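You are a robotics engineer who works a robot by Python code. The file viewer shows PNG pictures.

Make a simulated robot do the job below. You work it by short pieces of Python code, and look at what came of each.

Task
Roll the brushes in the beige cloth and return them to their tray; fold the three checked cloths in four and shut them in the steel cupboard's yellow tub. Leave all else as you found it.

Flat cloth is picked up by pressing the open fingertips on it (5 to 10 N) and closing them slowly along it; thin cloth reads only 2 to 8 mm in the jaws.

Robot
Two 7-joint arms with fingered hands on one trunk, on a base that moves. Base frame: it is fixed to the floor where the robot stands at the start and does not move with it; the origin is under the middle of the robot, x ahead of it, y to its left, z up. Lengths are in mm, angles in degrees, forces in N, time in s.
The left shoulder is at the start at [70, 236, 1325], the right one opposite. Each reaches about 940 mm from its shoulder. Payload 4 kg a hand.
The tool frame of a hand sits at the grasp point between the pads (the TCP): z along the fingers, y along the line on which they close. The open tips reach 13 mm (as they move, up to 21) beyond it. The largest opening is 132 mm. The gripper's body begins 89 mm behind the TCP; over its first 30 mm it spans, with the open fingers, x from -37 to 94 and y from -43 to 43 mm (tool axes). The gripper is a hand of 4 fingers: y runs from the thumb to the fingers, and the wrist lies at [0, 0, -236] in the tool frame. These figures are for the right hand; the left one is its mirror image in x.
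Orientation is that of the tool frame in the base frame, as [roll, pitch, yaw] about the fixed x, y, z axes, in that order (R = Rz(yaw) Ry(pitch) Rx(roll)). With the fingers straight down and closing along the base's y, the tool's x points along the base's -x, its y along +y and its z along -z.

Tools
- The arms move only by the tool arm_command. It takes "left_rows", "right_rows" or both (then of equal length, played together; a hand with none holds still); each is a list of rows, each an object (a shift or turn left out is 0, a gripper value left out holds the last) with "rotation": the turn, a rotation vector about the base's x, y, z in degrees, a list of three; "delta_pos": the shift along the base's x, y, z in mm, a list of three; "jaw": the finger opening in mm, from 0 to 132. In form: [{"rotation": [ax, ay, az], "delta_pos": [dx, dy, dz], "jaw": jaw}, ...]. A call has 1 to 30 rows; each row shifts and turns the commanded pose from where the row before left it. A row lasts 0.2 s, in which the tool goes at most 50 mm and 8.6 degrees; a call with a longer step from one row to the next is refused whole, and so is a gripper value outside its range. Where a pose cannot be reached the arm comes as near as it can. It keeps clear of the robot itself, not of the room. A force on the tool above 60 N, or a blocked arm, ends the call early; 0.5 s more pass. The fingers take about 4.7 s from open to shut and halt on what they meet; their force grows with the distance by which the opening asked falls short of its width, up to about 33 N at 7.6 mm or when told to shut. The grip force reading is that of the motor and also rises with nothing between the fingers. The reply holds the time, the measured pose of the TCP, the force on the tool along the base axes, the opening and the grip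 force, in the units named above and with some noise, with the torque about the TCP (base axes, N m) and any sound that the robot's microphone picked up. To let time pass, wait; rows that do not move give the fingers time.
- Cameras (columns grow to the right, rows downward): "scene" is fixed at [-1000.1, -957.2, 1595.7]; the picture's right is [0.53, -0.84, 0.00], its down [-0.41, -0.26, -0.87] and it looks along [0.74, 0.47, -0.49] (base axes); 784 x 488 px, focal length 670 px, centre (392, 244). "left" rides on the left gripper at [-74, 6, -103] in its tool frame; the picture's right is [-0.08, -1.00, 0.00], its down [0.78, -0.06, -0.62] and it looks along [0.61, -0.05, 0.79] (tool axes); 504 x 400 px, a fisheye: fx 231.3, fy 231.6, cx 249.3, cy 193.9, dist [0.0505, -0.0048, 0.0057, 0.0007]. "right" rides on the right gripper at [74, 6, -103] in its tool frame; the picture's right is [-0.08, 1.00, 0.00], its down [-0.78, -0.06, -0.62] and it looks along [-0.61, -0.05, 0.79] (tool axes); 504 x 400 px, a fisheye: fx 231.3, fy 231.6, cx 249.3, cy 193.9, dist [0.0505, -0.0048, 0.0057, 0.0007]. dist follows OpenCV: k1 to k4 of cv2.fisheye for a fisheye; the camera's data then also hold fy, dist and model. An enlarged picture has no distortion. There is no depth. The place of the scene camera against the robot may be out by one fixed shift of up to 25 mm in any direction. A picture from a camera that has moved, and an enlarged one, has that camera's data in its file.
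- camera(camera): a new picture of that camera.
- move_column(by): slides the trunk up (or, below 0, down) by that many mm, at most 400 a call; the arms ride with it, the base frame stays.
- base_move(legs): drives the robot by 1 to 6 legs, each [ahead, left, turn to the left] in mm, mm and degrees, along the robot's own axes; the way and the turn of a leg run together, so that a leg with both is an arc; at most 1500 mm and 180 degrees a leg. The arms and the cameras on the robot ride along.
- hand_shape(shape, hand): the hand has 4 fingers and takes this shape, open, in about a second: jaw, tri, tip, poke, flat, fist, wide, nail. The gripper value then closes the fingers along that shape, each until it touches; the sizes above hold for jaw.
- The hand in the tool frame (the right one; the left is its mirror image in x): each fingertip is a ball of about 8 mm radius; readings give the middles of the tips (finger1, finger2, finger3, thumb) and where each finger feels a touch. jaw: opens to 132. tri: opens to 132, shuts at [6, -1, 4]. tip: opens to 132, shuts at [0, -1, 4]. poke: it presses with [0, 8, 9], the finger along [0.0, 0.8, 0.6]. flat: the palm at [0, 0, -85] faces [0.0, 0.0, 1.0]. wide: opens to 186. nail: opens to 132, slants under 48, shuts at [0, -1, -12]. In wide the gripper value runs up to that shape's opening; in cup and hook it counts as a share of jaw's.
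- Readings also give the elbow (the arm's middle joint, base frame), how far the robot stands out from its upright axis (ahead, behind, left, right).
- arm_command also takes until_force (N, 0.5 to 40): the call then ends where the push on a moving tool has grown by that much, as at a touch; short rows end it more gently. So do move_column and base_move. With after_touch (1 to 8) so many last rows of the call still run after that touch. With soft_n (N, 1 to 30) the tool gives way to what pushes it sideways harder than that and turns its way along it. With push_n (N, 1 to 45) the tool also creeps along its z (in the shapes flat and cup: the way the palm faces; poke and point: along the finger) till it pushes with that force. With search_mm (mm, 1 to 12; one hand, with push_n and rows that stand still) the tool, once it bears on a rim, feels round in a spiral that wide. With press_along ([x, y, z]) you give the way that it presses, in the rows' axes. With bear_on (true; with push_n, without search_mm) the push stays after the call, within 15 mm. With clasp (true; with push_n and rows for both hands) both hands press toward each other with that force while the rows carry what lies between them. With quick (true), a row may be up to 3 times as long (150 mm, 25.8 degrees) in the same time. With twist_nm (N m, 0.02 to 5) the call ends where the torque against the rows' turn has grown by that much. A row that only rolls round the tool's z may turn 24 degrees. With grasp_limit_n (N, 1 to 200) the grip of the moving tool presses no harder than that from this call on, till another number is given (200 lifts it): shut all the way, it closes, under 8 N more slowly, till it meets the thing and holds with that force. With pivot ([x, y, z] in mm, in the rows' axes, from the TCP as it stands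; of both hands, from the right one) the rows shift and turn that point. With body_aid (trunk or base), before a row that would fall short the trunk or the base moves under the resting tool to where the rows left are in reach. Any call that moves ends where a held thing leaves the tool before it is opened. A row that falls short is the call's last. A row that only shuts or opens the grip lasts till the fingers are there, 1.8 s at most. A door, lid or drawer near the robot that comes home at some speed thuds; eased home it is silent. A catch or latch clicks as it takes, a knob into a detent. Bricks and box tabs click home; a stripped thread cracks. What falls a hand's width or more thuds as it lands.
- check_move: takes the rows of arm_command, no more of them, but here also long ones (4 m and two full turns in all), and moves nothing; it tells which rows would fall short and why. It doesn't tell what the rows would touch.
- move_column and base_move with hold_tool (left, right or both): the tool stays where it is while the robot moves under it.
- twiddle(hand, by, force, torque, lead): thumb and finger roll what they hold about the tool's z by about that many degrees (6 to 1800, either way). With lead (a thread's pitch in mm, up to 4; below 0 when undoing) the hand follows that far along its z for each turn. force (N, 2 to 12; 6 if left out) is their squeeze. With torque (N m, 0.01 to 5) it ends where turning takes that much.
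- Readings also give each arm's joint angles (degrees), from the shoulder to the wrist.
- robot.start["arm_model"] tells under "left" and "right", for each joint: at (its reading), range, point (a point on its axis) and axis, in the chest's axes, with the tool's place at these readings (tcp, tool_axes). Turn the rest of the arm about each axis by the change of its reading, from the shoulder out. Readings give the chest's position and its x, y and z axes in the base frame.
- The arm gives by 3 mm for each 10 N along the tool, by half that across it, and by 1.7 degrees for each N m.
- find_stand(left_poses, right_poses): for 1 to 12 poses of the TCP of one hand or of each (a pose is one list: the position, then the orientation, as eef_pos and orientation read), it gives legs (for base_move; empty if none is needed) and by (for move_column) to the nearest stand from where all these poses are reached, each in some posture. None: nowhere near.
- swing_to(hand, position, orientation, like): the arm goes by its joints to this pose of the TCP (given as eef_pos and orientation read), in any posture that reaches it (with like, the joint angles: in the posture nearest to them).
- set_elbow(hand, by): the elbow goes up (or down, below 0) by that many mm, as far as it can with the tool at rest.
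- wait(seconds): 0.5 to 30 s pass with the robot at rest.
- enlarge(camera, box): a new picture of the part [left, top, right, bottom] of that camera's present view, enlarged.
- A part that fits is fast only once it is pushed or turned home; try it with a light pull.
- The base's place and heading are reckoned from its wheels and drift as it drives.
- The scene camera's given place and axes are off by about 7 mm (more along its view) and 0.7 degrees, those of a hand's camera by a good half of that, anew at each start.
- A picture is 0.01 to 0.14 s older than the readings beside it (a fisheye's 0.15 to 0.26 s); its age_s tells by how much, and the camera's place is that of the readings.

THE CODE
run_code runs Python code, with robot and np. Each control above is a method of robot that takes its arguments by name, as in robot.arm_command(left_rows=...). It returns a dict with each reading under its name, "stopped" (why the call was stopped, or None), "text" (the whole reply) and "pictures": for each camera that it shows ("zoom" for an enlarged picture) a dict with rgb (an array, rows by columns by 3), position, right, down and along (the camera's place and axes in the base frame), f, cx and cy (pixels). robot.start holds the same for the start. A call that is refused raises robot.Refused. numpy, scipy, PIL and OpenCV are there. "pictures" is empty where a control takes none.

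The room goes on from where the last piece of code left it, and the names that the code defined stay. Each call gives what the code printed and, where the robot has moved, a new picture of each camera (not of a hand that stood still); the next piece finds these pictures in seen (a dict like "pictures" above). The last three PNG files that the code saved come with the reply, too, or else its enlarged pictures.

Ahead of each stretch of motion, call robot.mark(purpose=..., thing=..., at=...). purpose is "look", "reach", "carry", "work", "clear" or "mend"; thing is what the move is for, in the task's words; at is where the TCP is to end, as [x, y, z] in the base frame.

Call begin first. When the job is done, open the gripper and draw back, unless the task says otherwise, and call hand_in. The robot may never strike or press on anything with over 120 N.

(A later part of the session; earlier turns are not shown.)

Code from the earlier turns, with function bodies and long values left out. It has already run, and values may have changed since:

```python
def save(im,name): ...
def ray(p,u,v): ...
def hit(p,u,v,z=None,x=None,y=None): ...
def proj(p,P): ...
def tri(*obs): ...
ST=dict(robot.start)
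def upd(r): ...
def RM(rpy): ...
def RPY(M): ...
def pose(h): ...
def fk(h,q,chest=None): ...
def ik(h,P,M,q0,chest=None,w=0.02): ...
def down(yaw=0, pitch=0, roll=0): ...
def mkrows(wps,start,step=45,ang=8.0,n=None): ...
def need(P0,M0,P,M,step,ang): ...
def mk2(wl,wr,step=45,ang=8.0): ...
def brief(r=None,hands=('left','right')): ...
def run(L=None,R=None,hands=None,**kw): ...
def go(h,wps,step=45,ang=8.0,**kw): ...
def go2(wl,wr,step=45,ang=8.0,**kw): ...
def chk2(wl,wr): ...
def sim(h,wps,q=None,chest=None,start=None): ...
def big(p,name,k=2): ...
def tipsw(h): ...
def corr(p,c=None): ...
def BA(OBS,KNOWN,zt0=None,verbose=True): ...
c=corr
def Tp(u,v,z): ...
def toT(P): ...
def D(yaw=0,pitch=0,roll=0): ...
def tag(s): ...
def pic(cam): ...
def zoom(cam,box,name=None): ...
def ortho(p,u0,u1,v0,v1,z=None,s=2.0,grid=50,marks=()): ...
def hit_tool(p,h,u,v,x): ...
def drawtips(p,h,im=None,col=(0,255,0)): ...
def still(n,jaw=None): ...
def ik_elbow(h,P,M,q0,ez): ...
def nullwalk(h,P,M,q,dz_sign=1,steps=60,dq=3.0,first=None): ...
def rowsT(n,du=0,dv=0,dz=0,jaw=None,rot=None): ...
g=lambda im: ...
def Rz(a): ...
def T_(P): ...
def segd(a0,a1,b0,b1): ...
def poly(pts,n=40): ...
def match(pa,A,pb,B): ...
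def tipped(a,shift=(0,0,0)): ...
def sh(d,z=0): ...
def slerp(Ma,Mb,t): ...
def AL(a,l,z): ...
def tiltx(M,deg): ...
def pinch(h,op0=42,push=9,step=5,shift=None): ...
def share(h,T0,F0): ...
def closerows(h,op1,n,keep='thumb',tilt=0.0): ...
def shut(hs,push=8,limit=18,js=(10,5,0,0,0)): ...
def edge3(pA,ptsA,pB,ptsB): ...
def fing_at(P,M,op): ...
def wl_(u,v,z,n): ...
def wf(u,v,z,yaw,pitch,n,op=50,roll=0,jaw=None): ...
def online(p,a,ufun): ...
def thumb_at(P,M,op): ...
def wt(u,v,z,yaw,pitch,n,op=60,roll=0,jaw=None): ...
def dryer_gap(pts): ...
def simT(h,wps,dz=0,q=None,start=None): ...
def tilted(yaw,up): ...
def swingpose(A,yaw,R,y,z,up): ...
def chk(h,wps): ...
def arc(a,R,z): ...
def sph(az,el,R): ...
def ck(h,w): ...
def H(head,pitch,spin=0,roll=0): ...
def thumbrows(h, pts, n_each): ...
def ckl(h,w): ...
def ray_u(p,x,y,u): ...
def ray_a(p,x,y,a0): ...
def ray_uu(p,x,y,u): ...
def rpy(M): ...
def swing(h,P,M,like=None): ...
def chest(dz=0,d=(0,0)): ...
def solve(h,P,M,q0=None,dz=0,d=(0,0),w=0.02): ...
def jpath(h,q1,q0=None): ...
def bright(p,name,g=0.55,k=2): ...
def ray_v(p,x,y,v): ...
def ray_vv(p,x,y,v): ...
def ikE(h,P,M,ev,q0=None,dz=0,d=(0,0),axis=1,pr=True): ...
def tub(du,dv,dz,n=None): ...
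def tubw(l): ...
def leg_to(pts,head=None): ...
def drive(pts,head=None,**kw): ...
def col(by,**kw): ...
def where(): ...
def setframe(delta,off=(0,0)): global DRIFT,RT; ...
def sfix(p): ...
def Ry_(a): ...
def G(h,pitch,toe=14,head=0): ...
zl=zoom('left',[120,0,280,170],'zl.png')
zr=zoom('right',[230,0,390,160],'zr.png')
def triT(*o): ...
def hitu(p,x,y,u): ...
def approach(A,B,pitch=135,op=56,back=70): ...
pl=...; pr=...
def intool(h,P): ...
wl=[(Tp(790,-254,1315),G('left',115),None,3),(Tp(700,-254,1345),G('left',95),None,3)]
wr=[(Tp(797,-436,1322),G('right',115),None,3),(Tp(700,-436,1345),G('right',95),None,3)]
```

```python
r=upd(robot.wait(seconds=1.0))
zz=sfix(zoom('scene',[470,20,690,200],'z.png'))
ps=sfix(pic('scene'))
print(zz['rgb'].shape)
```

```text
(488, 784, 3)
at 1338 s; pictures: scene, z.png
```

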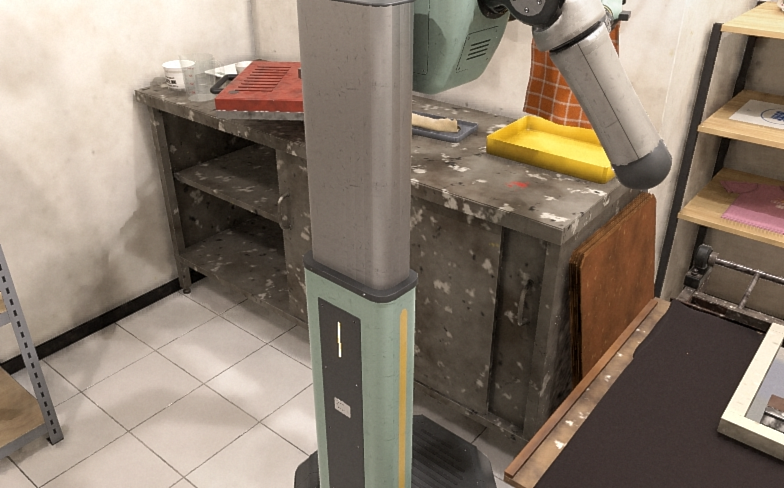

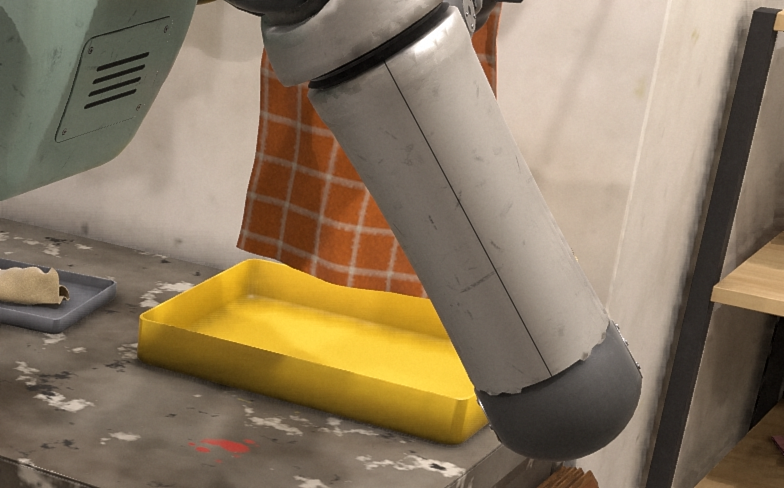

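```python
for u in (690,715,740): print(hitu(zz,237,246,u),hitu(zz,400,292,u))
vl,vr=-250,-432
def both(l): return [(Tp(u,vl,z),G('left',p),j,n) for u,z,p,j,n in l],[(Tp(u,vr,z),G('right',p),j,n) for u,z,p,j,n in l]
pl_=[(450+190,1240,60,None,0),(600+190,1090,45,None,0),(460+190,940,60,None,0)]
wl,wr=both(pl_);simT('left',wl);simT('right',wr)
```

```text
[ 690.  -252.5 1046.8] [ 690.  -425.4 1038.6]
[ 715.  -239.4 1037.8] [ 715.  -415.  1029.5]
[ 740.  -226.2 1028.9] [ 740.  -404.6 1020.4]
[ 640. -250. 1240.] [ 11.  15. -34. 134.  25. -77.   8.] 0.1 0.0 elbow [ 238.  -13. 1128.] [303, 303]
[ 790. -250. 1090.] [ 19. -13.  -3.  92.  -1. -67.  -2.] 0.0 0.0 elbow [ 284. -166. 1148.] [380, 354]
[ 650. -250.  940.] [-13. -10.  -6.  97.  -5. -25.  -5.] 0.0 0.0 elbow [ 100. -145. 1117.] [484, 334]
[ 640. -432. 1240.] [  5. -11.   3. 134. -51. -76.  39.] 1.0 0.3 elbow [ 199. -493. 1119.] [698, 679]
[ 790. -432. 1090.] [ 23.   2.  -7.  91. -32. -63.  35.] 0.0 0.0 elbow [ 301. -564. 1149.] [734, 674]
[ 650. -432.  940.] [ -8.  12. -22.  97.   2. -25.  17.] 0.0 0.0 elbow [ 119. -614. 1114.] [837, 629]
at 1338 s; pictures: none, as the robot has not moved
```

```python
r=drive([(84-13-190,-318)])
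wl,wr=both([(432,1240,55,None,6)])
r=chk2(wl,wr);simT('left',wl);simT('right',wr)
if 'short' not in r['text']:
    r=go2(wl,wr);where()
```

```text
l p [489.1, -294.8, 1346.2] o [85.1, -1.1, 71.3] F [0.5, -1.2, -1.0] op 0.0 g 12.5 q [19, 26, -44, 128, 35, -39, 8]
r p [475.9, -476.1, 1346.3] o [85.5, 1.1, 99.8] F [1.6, -0.9, 1.2] op 0.0 g 11.5 q [16, 31, -36, 129, 22, -38, 19]
  > stops so far: 4, the hardest at 64 N
base T [-118.4 -322.9] -5.6 chest [-112.9 -320.5 1457.1]
every row is in reach
left fingertips at the last pose, as now bent (base frame): [[410.0, -307.0, 1243.0], [424.0, -287.0, 1245.0], [422.0, -264.0, 1236.0], [411.0, -285.0, 1234.0]]
right fingertips at the last pose, as now bent (base frame): [[398.0, -443.0, 1242.0], [410.0, -465.0, 1245.0], [403.0, -488.0, 1235.0], [397.0, -465.0, 1236.0]]
[ 432. -250. 1240.] [ 15.  18. -39. 137.  35. -86.   5.] 0.0 0.0 elbow [  72.    2. 1139.] [430, 430]
[ 432. -432. 1240.] [ 49.  42. -45. 136. -82. -59. 142.] 1.1 0.3 elbow [ 170. -774. 1295.] [965, 749]
l p [411.7, -284.8, 1239.5] o [124.1, 8.1, 73.7] F [1.2, -1.4, -1.2] op 0.0 g 12.1 q [13, 17, -37, 137, 31, -85, 6]
r p [397.0, -465.9, 1239.0] o [124.1, -7.9, 96.8] F [0.9, -0.4, 0.5] op 0.0 g 12.4 q [53, 43, -50, 136, -83, -59, 147]
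  > left joints allow a turn about the tool's z of: [210.0, -180.0]
  > right joints allow a turn about the tool's z of: [30.0, -320.0]
  > stops so far: 4, the hardest at 64 N
L [ 433.2 -250.9 1239.5] R [ 433.1 -432.6 1239. ] eL [  62.   -6. 1135.] eR [ 178. -777. 1312.] ch [-111. -321. 1458.] 03:15
at 1344 s; pictures: scene, right, left
```

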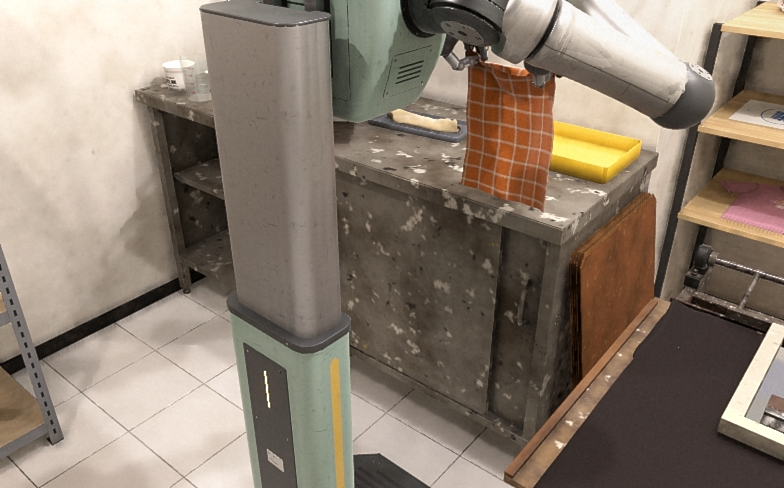

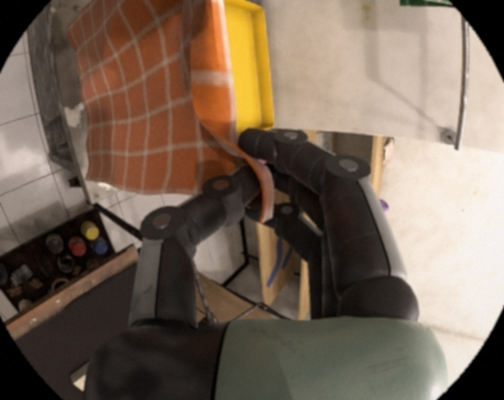

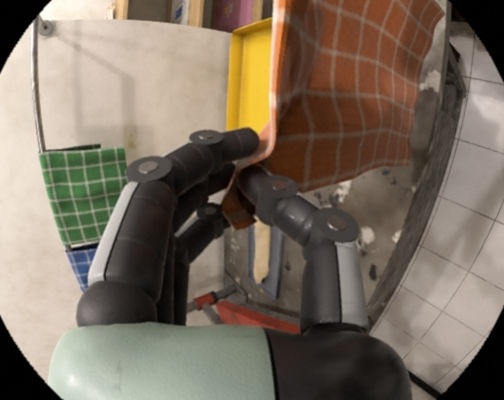

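```python
pl=pic('left');pr=pic('right');zz=sfix(zoom('scene',[430,100,600,240],'z.png'));big(pl,'l.png');big(pr,'r.png')
LAY=[(480,1200,58,None,3),(560,1125,52,None,3),(625,1050,48,None,3),(590,1025,56,None,2),(530,985,60,None,2),(470,932,60,None,3)]
wl,wr=both(LAY);r=chk2(wl,wr);simT('left',wl);simT('right',wr)
```

```text
every row is in reach
left fingertips at the last pose, as now bent (base frame): [[447.0, -309.0, 934.0], [461.0, -289.0, 938.0], [459.0, -266.0, 928.0], [449.0, -287.0, 926.0]]
right fingertips at the last pose, as now bent (base frame): [[434.0, -445.0, 935.0], [447.0, -467.0, 939.0], [441.0, -490.0, 928.0], [434.0, -468.0, 929.0]]
[ 480. -250. 1200.] [  3.  -2. -21. 127.  16. -71.  -5.] 0.1 0.0 elbow [   6. -112. 1113.] [542, 471]
[ 560. -250. 1125.] [ 10. -13.  -6. 107.   1. -65.  -5.] 0.0 0.0 elbow [  47. -169. 1130.] [543, 414]
[ 625. -250. 1050.] [ 19. -14.   0.  84.  -2. -56.  -4.] 0.0 0.0 elbow [  99. -170. 1149.] [506, 370]
[ 590. -250. 1025.] [  9. -13.  -1.  90.  -5. -44.  -6.] 0.0 0.0 elbow [  42. -168. 1129.] [547, 360]
[ 530. -250.  985.] [ -3. -13.  -2.  94.  -6. -33.  -7.] 0.0 0.0 elbow [ -27. -165. 1118.] [600, 370]
[ 470. -250.  932.] [-12. -12.  -3.  94.  -7. -24.  -7.] 0.0 0.0 elbow [ -79. -160. 1120.] [637, 395]
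[ 480. -432. 1200.] [ 45.  49. -57. 127. -36. -59. 103.] 0.1 0.0 elbow [ 137. -803. 1294.] [969, 716]
[ 560. -432. 1125.] [ 47.  41. -60. 106. -30. -48.  94.] 0.0 0.0 elbow [ 164. -768. 1278.] [962, 675]
[ 625. -432. 1050.] [ 49.  32. -64.  83. -25. -37.  87.] 0.0 0.0 elbow [ 194. -720. 1265.] [931, 649]
[ 590. -432. 1025.] [ 43.  36. -72.  90.  -2. -37.  76.] 0.0 0.0 elbow [ 160. -741. 1246.] [948, 644]
[ 530. -432.  985.] [ 36.  39. -79.  94.  18. -36.  66.] 0.0 0.0 elbow [ 125. -752. 1226.] [958, 649]
[ 470. -432.  932.] [ 29.  38. -84.  93.  30. -33.  60.] 0.0 0.0 elbow [  95. -749. 1205.] [960, 664]
at 1345 s; pictures: scene, z.png, l.png, r.png
```

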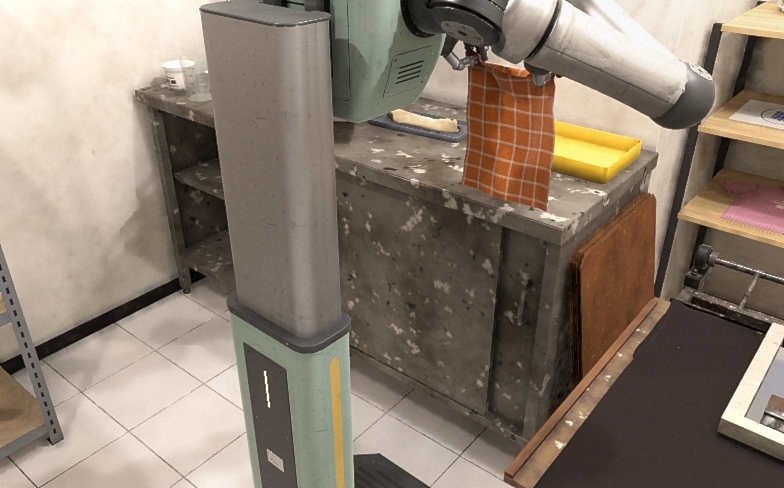

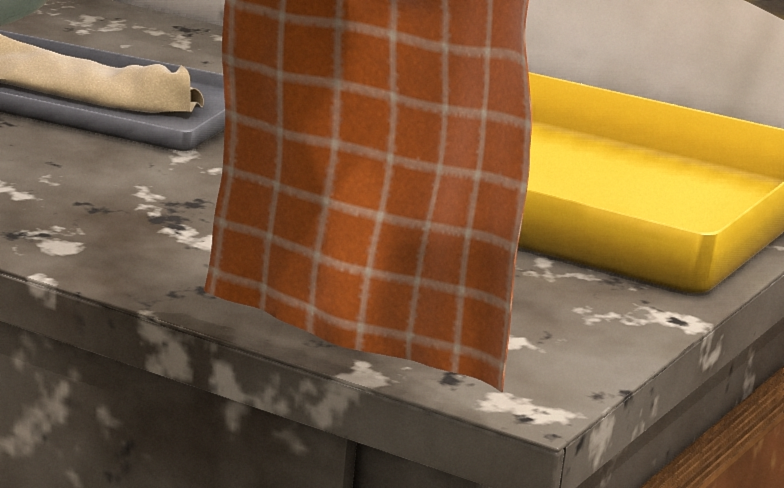

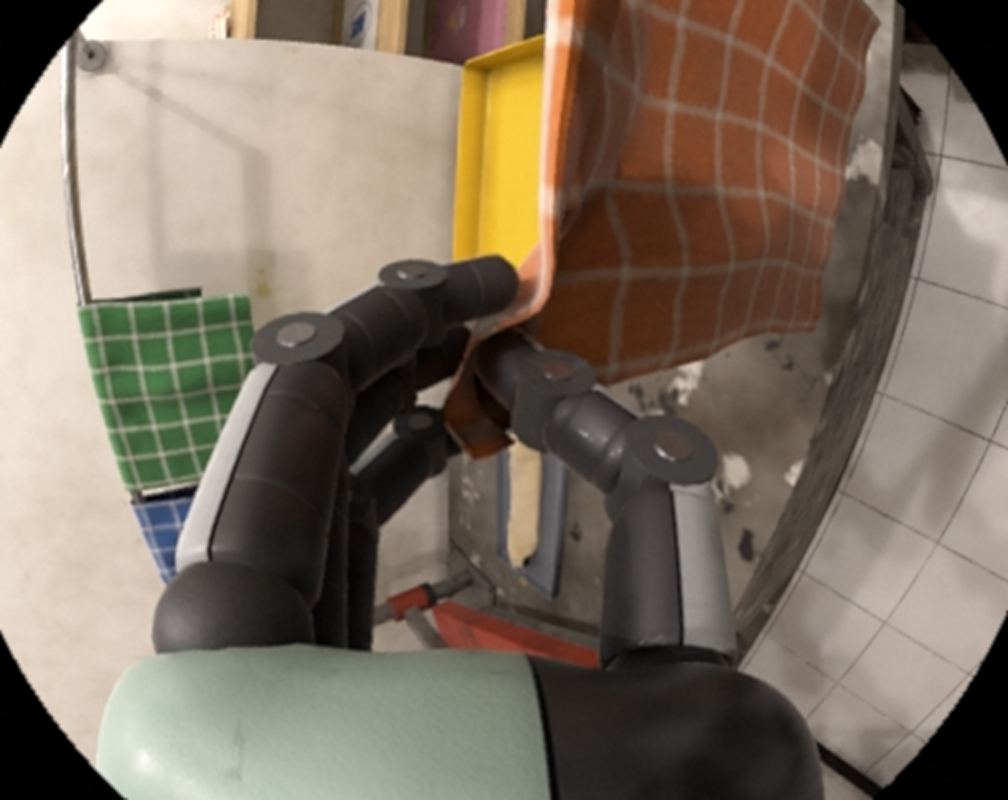

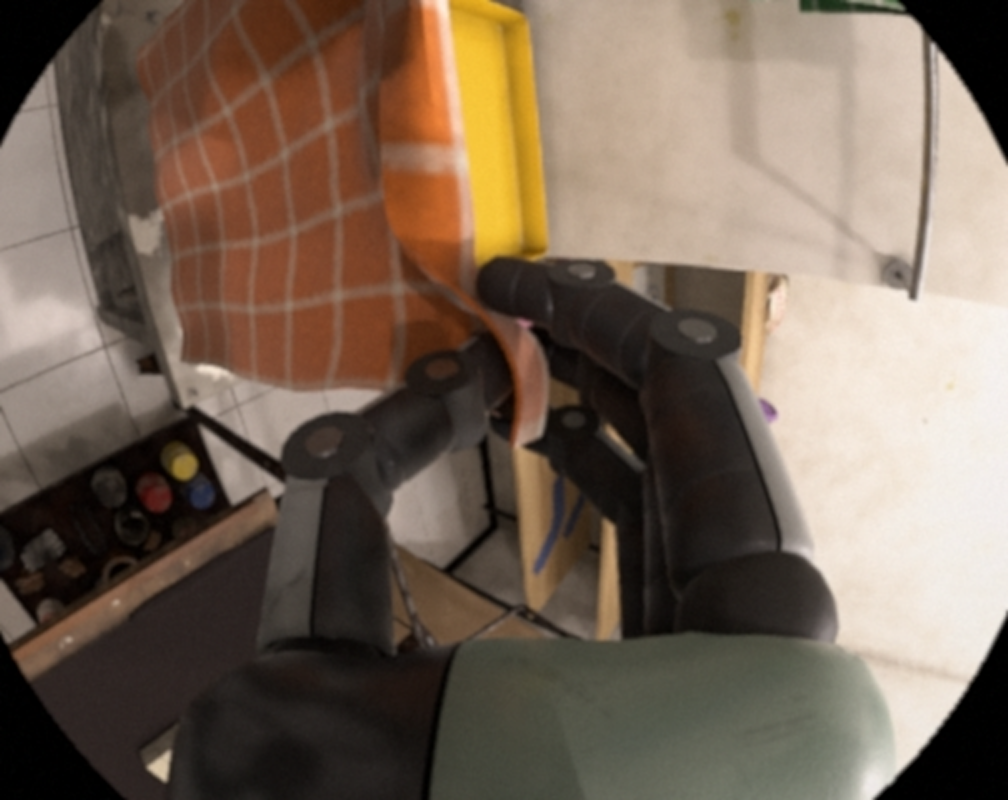

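```python
print(triT((c(pl),408,165),(c(pr),68.5,31)),triT((c(pl),440,10),(c(pr),91,180)))
print(triT((c(pl),408,165),(c(zz),205,292)),triT((c(zz),503,391),(c(pr),91,180)))
print('edge',[T_(hit(c(pl),x/2,y/2,z=902)) for x,y in [(893,100),(868,260),(810,470)]],[T_(hit(c(pr),x/2,y/2,z=902)) for x,y in [(178,405),(128,230)]])
```

```text
(array([ 450. , -219.4,  867.4]), [0.9, 0.9]) (array([ 425.9, -475.8,  924.1]), [0.8, 0.8])
(array([ 438.9, -230.3,  915.5]), [3.1, 3.1]) (array([ 428.3, -477.5,  917.9]), [0.3, 0.3])
edge [array([ 414.5, -420.1,  902. ]), array([ 412.7, -292.7,  902. ]), array([ 404. , -107.1,  902. ])] [array([ 415.7, -516.2,  902. ]), array([ 415.3, -366. ,  902. ])]
at 1345 s; pictures: none, as the robot has not moved
```

```python
robot.mark(purpose='work',thing='orange checked cloth',at=[float(x) for x in Tp(480,-432,932)])
wl,wr=both([(452,1229,57,None,3),(498,1203,57,None,3),(565,1135,52,None,4),(640,1058,48,None,4)])
r=go2(wl,wr);where()
pl=pic('left');pr=pic('right');zz=sfix(zoom('scene',[430,90,630,240],'z.png'))
save(np.hstack([ortho(pl,380,700,-520,-180,903,2,50),ortho(pr,380,700,-520,-180,903,2,50)]),'o.png')
```

```text
l p [619.3, -300.2, 1057.7] o [131.3, 9.2, 74.9] F [1.3, -1.1, -1.1] op 0.0 g 12.2 q [23, -4, -8, 82, -11, -56, 16]
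r p [604.4, -481.2, 1058.6] o [131.5, -9.4, 96.0] F [0.6, -0.5, 0.4] op 0.0 g 11.9 q [49, 30, -60, 81, -28, -37, 85]
  > left joints allow a turn about the tool's z of: [320.0, -20.0]
  > right joints allow a turn about the tool's z of: [170.0, -320.0]
  > stops so far: 4, the hardest at 64 N
L [ 641.4 -249.6 1057.7] R [ 641.  -431.2 1058.6] eL [ 121. -116. 1150.] eR [ 197. -712. 1264.] ch [-108. -321. 1457.] 03:16
at 1350 s; pictures: scene, right, left, z.png, o.png
```

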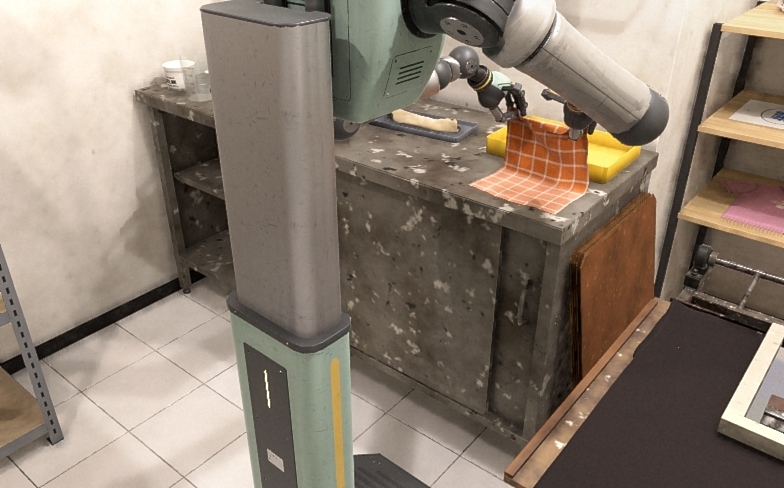

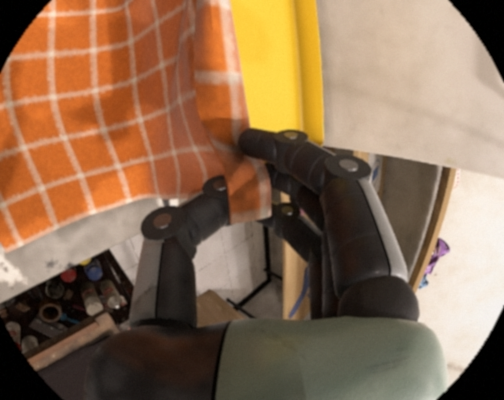

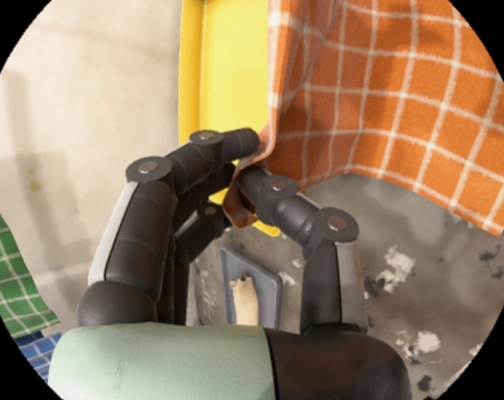

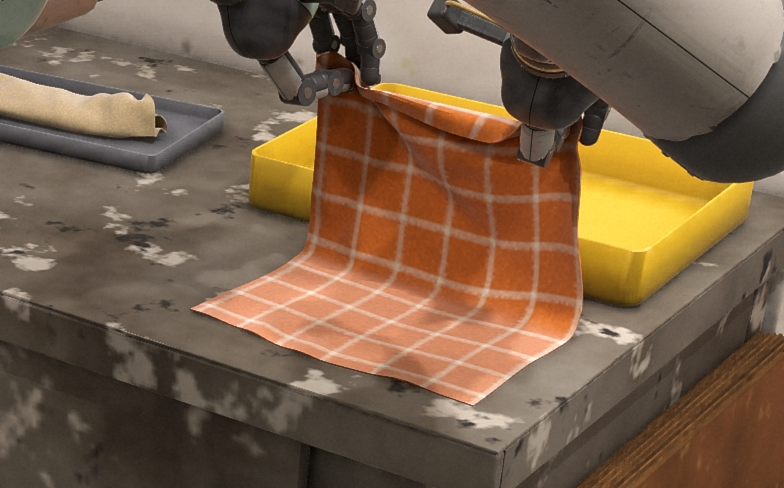

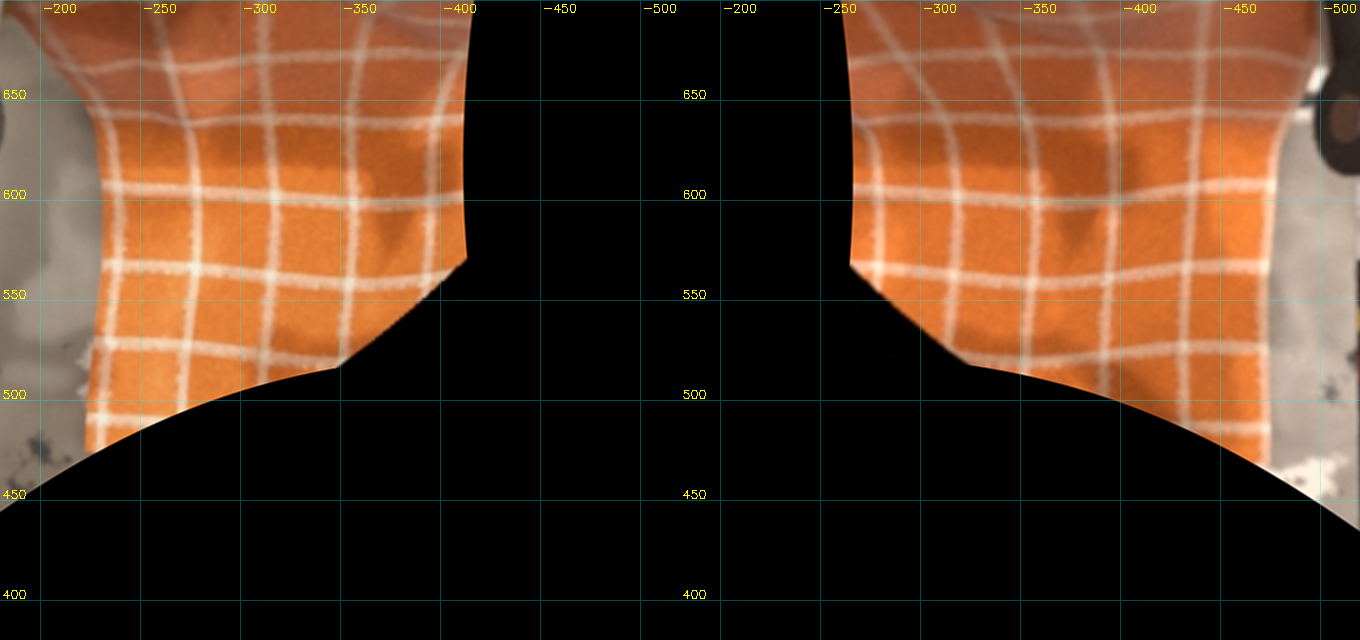

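```python
def both2(l): return [(Tp(u,a,z),G('left',p),j,n) for u,a,b,z,p,j,n in l],[(Tp(u,b,z),G('right',p),j,n) for u,a,b,z,p,j,n in l]
wl,wr=both2([(606,-250,-440,1040,56,None,3),(550,-251,-447,998,62,None,3),(500,-251,-448,942,62,None,4)])
r=chk2(wl,wr)
r=go2(wl,wr);where()
pl=pic('left');pr=pic('right');zz=sfix(zoom('scene',[440,120,620,250],'z.png'))
print([T_(t) for t in tipsw('left')],[T_(t) for t in tipsw('right')])
```

```text
every row is in reach
left fingertips at the last pose, as now bent (base frame): [[475.0, -313.0, 945.0], [489.0, -293.0, 949.0], [487.0, -269.0, 939.0], [477.0, -290.0, 937.0]]
right fingertips at the last pose, as now bent (base frame): [[462.0, -464.0, 945.0], [474.0, -486.0, 949.0], [468.0, -509.0, 938.0], [461.0, -486.0, 938.0]]
l p [476.5, -291.1, 942.9] o [117.0, 6.7, 73.1] F [0.6, -2.8, -0.8] op 0.0 g 12.1 q [-5, 3, -18, 91, 3, -22, 9]
r p [460.9, -486.2, 942.0] o [117.1, -6.6, 97.9] F [0.9, 1.0, 1.0] op 0.0 g 11.9 q [29, 38, -80, 91, 27, -29, 60]
  > left joints allow a turn about the tool's z of: [280.0, -40.0]
  > right joints allow a turn about the tool's z of: [170.0, -270.0]
  > stops so far: 4, the hardest at 64 N
L [ 498.3 -251.9  942.9] R [ 498.4 -447.7  942. ] eL [ -43.  -80. 1109.] eR [  94. -751. 1206.] ch [-112. -321. 1457.] 03:17
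[array([ 498.1, -275.1,  946.7]), array([ 510.1, -253.8,  950.5]), array([ 506.3, -230.8,  940.2]), array([ 497.8, -252.1,  938. ])] [array([ 497.1, -425. ,  944.7]), array([ 510.2, -446.4,  949.7]), array([ 506.5, -469.7,  938.8]), array([ 497.3, -446.8,  938.3])]
at 1352 s; pictures: scene, right, left, z.png
```

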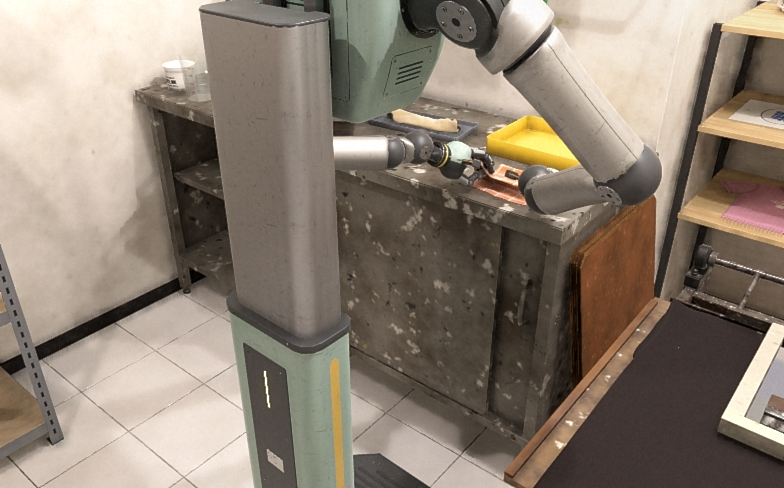

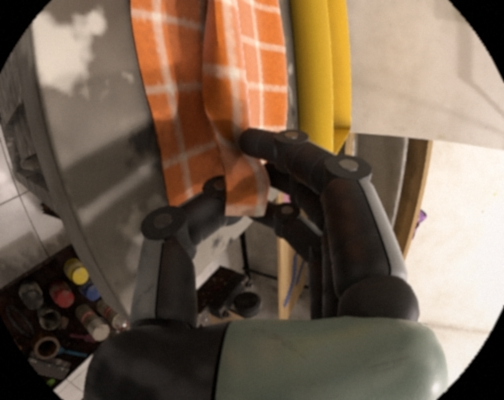

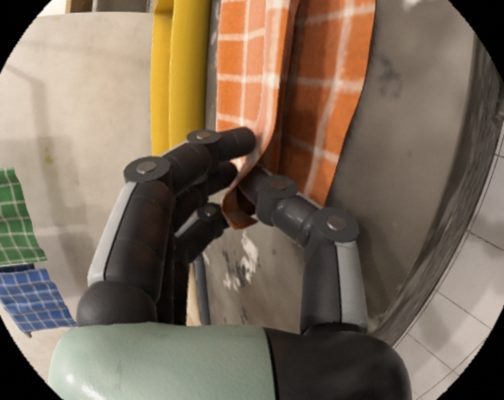

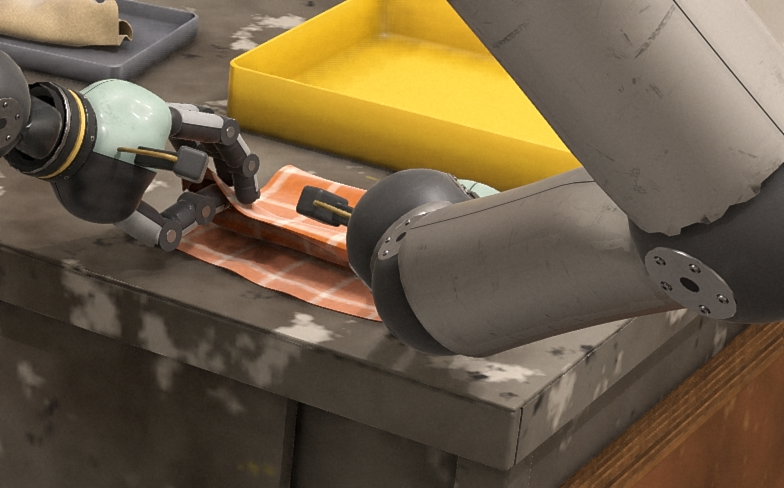

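```python
robot.mark(purpose='clear',thing='orange checked cloth',at=[float(x) for x in Tp(430,-470,975)])
def release2(op=24,out=62,up=10):
    W=[]
    for h in('left','right'):
        P,M=pose(h);y=M[:,1]
        P1=P+y*op/2*0.8
        W.append([(P1,M,op,4),(P1,M,op,1),(P1+Tp(-out,0,up),M,op+4,4)])
    return go2(*W)
r=release2();where()
pl=pic('left');pr=pic('right');big(pl,'l.png');big(pr,'r.png')
```

```text
l p [420.0, -285.8, 960.5] o [117.1, 6.6, 73.1] F [1.1, -0.4, -0.8] op 27.5 g 0.1 q [-14, 4, -20, 103, 6, -24, 6]
r p [404.2, -482.2, 960.7] o [117.2, -6.5, 97.8] F [0.7, -1.0, 0.7] op 26.8 g 0.1 q [25, 43, -82, 102, 35, -33, 54]
  > left joints allow a turn about the tool's z of: [260.0, -50.0]
  > right joints allow a turn about the tool's z of: [170.0, -260.0]
  > stops so far: 4, the hardest at 64 N
L [ 441.6 -251.2  960.5] R [ 441.6 -448.2  960.7] eL [ -99.  -71. 1114.] eR [  67. -774. 1211.] ch [-112. -321. 1457.] 03:18
at 1355 s; pictures: scene, right, left, l.png, r.png
```

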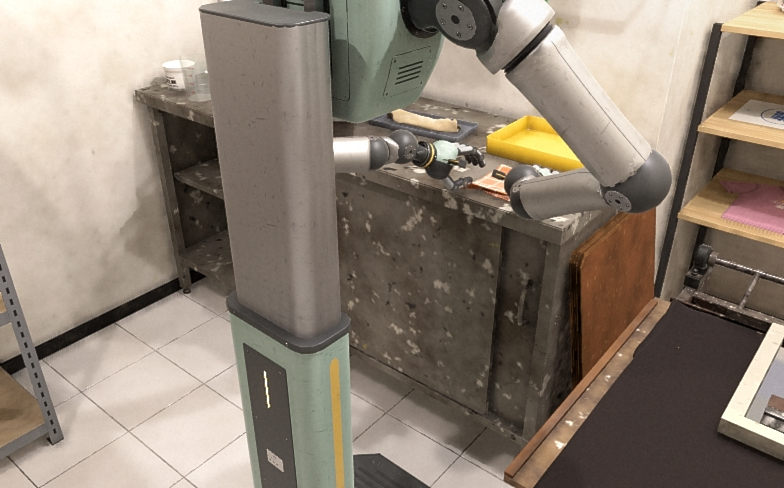

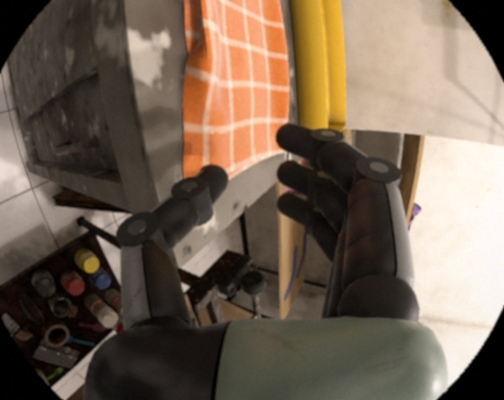

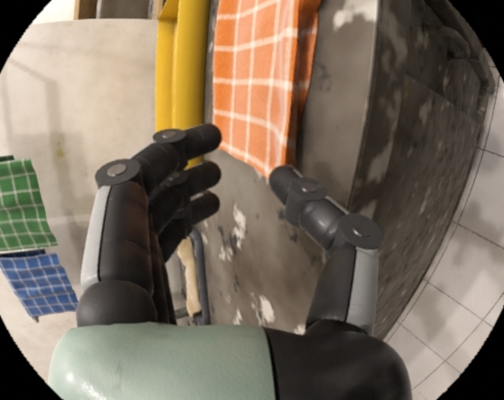

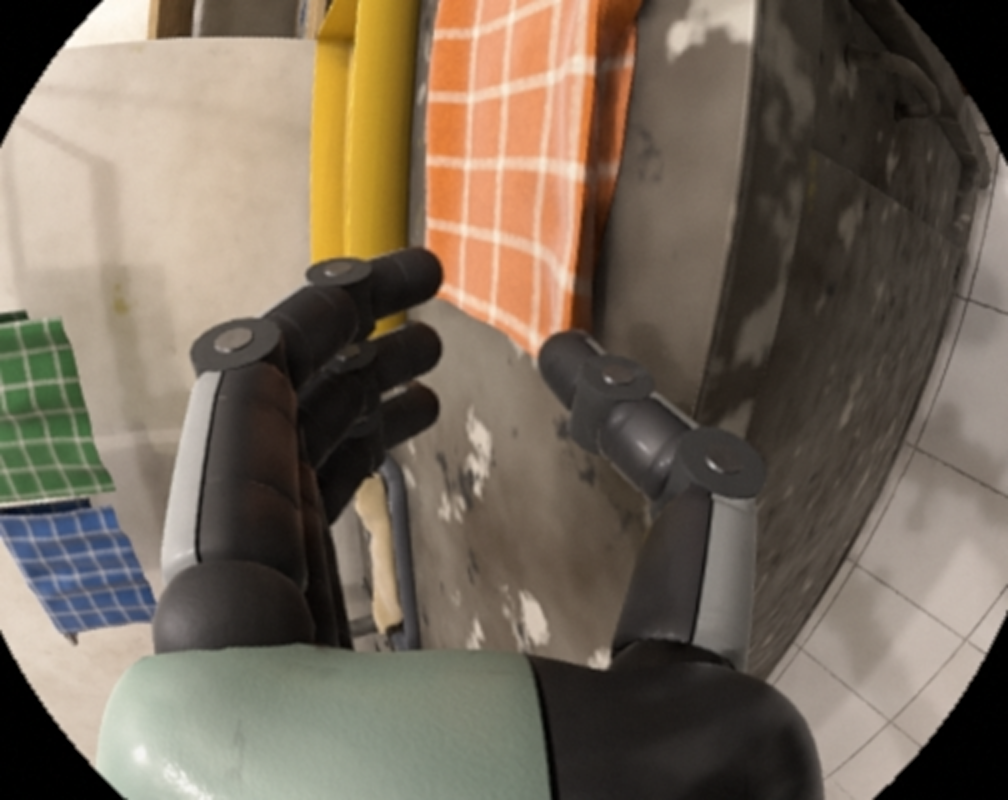

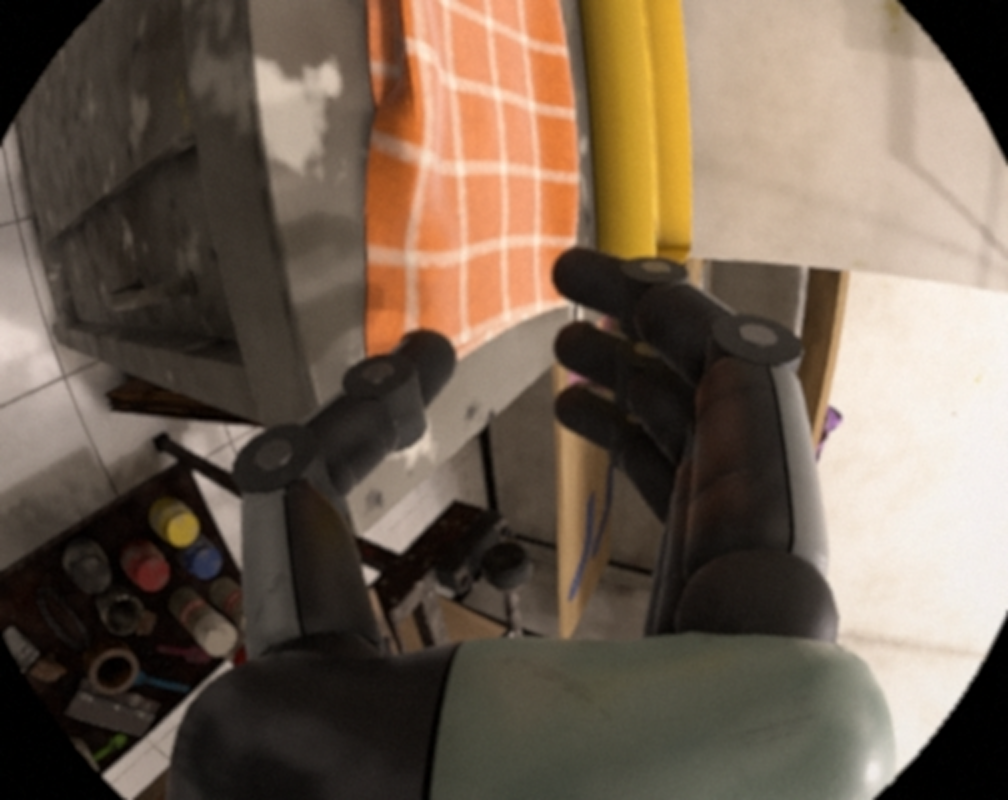

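```python
robot.mark(purpose='reach',thing='orange checked cloth',at=[float(x) for x in Tp(555,-348,916)])
wl=[(Tp(470,-285,1020),H(-6,38,-50),50),(Tp(555,-348,1030),H(0,3,0),72)]
wr=[(Tp(420,-500,1010),G('right',62,14,15),50),(Tp(420,-560,1020),G('right',62,14,42),70)]
r=chk2(wl,wr);simT('left',wl+[(Tp(555,-348,916),H(0,0,0))]);simT('right',wr)
if 'short' not in r['text']:
    r=go2(wl,wr);where()
    pl=pic('left');pr=pic('right');big(pr,'r.png')
    save(np.hstack([ortho(pl,420,720,-520,-180,908,2,50),ortho(pr,420,720,-520,-180,908,2,50)]),'o.png')
```

```text
every row is in reach
left fingertips at the last pose, as now bent (base frame): [[551.0, -371.0, 1025.0], [528.0, -369.0, 1025.0], [505.0, -367.0, 1024.0], [524.0, -414.0, 1026.0]]
right fingertips at the last pose, as now bent (base frame): [[368.0, -567.0, 1038.0], [385.0, -581.0, 1036.0], [402.0, -597.0, 1034.0], [367.0, -596.0, 996.0]]
[ 470. -285. 1020.] [  5. -16. -26. 101.  57. -62.  -3.] 0.1 0.0 elbow [  12. -194. 1130.] [586, 469]
[ 555. -348. 1030.] [ 50. -21. -20.  41.  41. -92.  79.] 0.4 0.0 elbow [ 220. -224. 1272.] [505, 490]
[ 555. -348.  916.] [ 57. -20. -12.  11.   2. -69. 112.] 6.6 0.9 elbow [ 247. -214. 1307.] [501, 467]
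[ 420. -500. 1010.] [ 31.  62. -82. 112.  18. -18.  62.] 0.0 0.0 elbow [  48. -851. 1296.] [970, 790]
[ 420. -560. 1020.] [ 42.  69. -83.  96.  -5.  22.  60.] 0.0 0.0 elbow [  54. -871. 1346.] [970, 899]
l p [526.4, -390.4, 1029.1] o [180.0, 2.9, 175.5] F [0.4, 0.0, 0.0] op 71.2 g 0.1 q [46, -17, -20, 50, 15, -96, 102]
r p [373.6, -591.8, 1019.4] o [117.1, -6.7, 139.8] F [0.5, -0.9, 0.4] op 69.8 g 0.0 q [41, 69, -81, 97, -5, 22, 59]
  > left joints allow a turn about the tool's z of: [350.0, -10.0]
  > right joints allow a turn about the tool's z of: [120.0, -240.0]
  > stops so far: 4, the hardest at 64 N
L [ 556.  -346.9 1029.1] R [ 419.9 -559.9 1019.4] eL [ 212. -202. 1248.] eR [  50. -872. 1345.] ch [-110. -323. 1457.] 03:18
at 1361 s; pictures: scene, right, left, r.png, o.png
```

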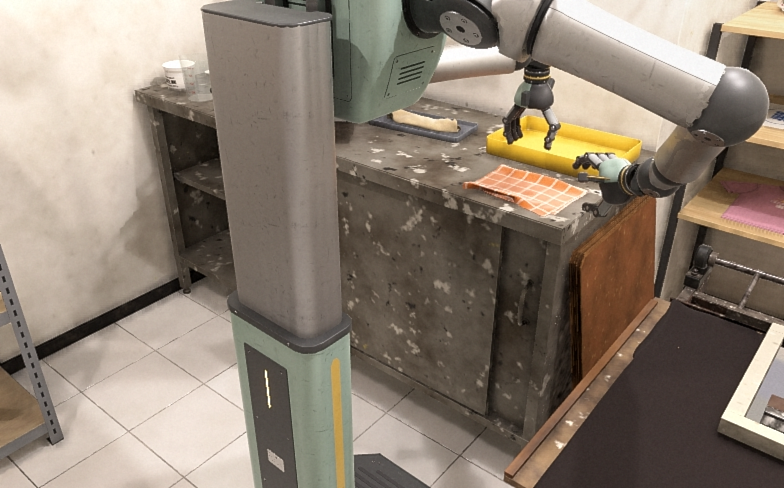

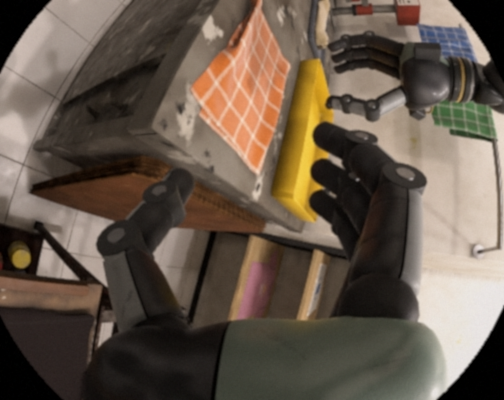

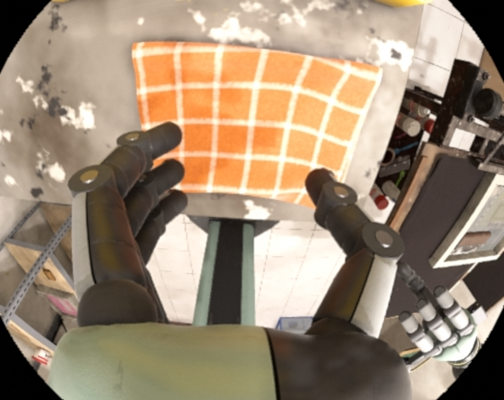

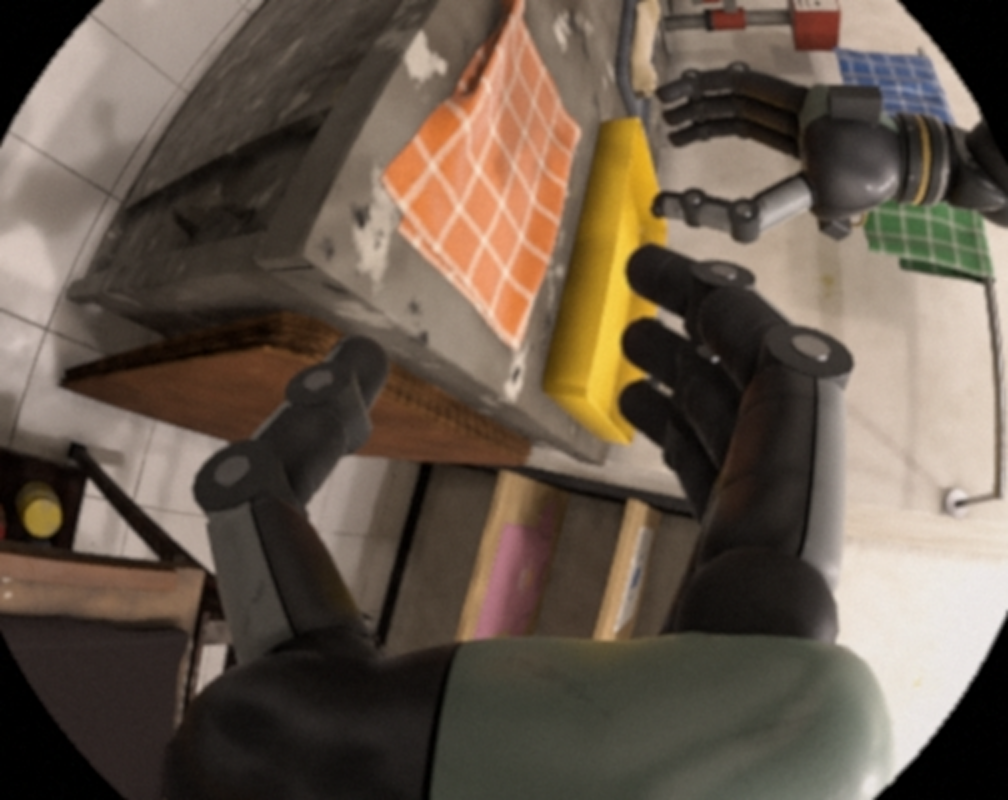

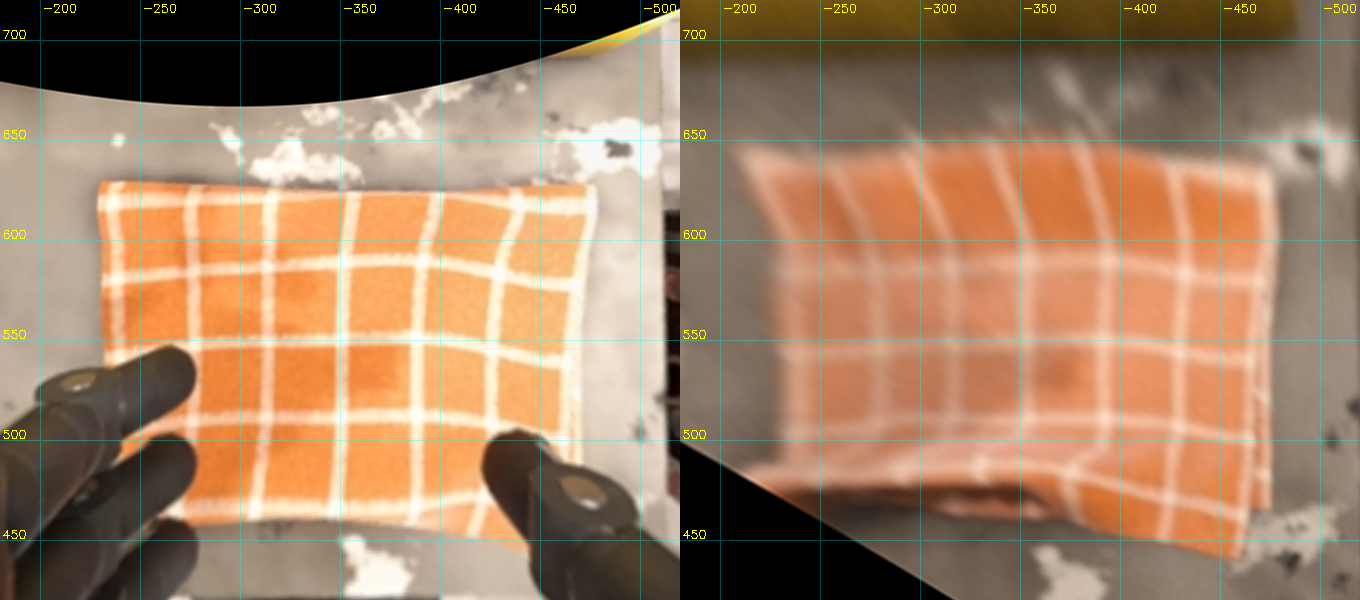

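```python
zz=sfix(zoom('scene',[455,140,605,234],'z.png'));zr=zoom('right',[170,0,320,180],'zr.png')
print(ck('left',[(Tp(550,-347,916),H(0,0,0),72)]));print(ck('left',[(Tp(550,-347,916),H(0,5,0),72)]))
```

```text
left hand would fall short: row 3 (row 3: the arm is stretched; short by 5.0 mm and 0.0 degrees; the last pose is in reach with the trunk moved by -50.0 mm; with body_aid the robot looks for a place from which the rows are in reach)
every row is in reach
at 1361 s; pictures: scene, z.png, zr.png
```

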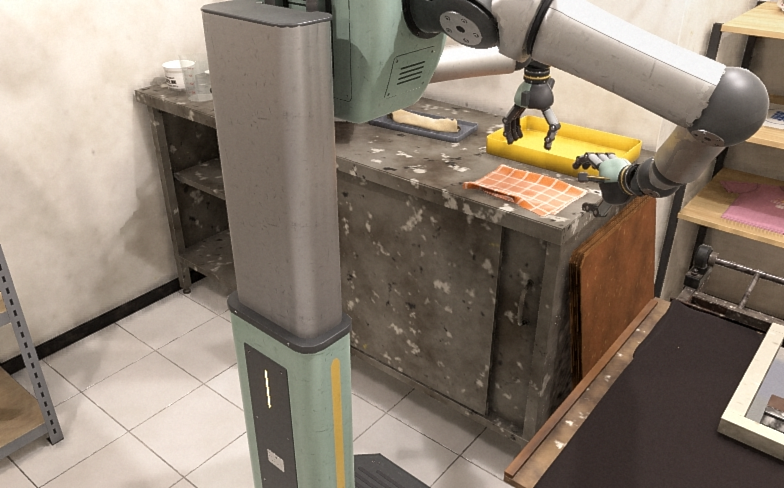

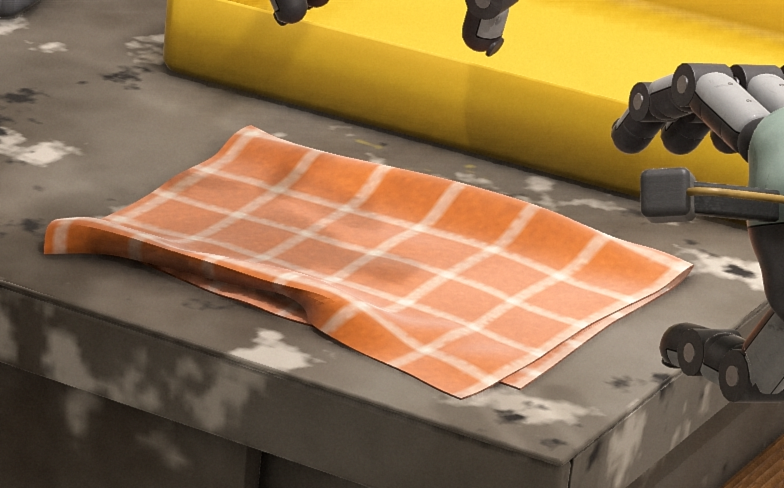

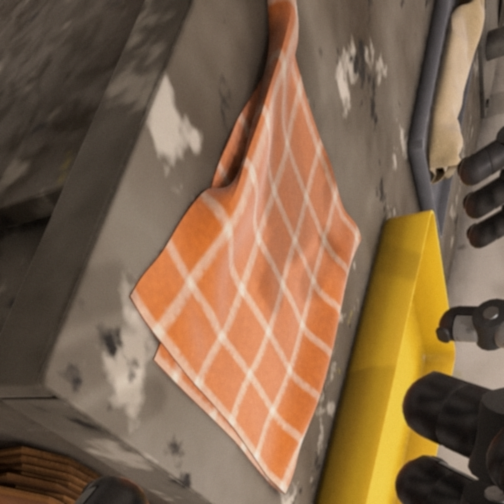

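```python
def ridge(h,u,v,M,op=72,push=8,n=12,limit=14):
    r=go(h,[(Tp(u,v,930),M,op,3)])
    r=go(h,[(Tp(u,v,910),M,op,4)],until_force=3)
    print('touch',T_(pose(h)[0]))
    rows=closerows(h,14,n,keep=None)
    r=run(**{('L' if h=='left' else 'R'):rows},push_n=push,grasp_limit_n=limit)
    print(T_(pose(h)[0]))
    return r
r=ridge('left',543,-349,H(0,5,0))
pl=pic('left');big(pl,'l.png');zz=sfix(zoom('scene',[455,140,605,234],'z.png'));zr=zoom('right',[170,0,320,180],'zr.png')
```

```text
l p [513.2, -392.1, 930.3] o [-179.9, 4.9, 175.6] F [0.5, 0.2, 0.1] op 71.2 g 0.0 q [41, -16, -20, 42, 4, -81, 113]
  > left joints allow a turn about the tool's z of: [340.0, 0.0]
  > stops so far: 4, the hardest at 64 N
STOPPED: stopped in row 4 (left hand): the force on the tool changed by as much as was asked; the commanded pose now lies on the row's line, as far along as the tool got
l p [513.3, -391.5, 919.1] o [-179.9, 4.9, 175.1] F [0.2, -0.3, 0.8] op 71.5 g 0.1 q [42, -16, -19, 39, 3, -78, 112]
  > left joints allow a turn about the tool's z of: [330.0, 0.0]
  > stops so far: 4, the hardest at 64 N
  > stopped in row 4 (left hand): the force on the tool changed by as much as was asked; the commanded pose now lies on the row's line, as far along as the tool got
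touch [ 543.  -349.1  919.1]
l p [513.7, -391.7, 915.3] o [180.0, 4.8, 175.0] F [0.6, 1.1, 8.0] op 11.5 g 4.8 q [43, -17, -19, 36, 3, -77, 112]
  > left joints allow a turn about the tool's z of: [330.0, 0.0]
  > stops so far: 4, the hardest at 64 N
[ 543.5 -349.2  915.3]
at 1368 s; pictures: scene, left, l.png, z.png, zr.png
```

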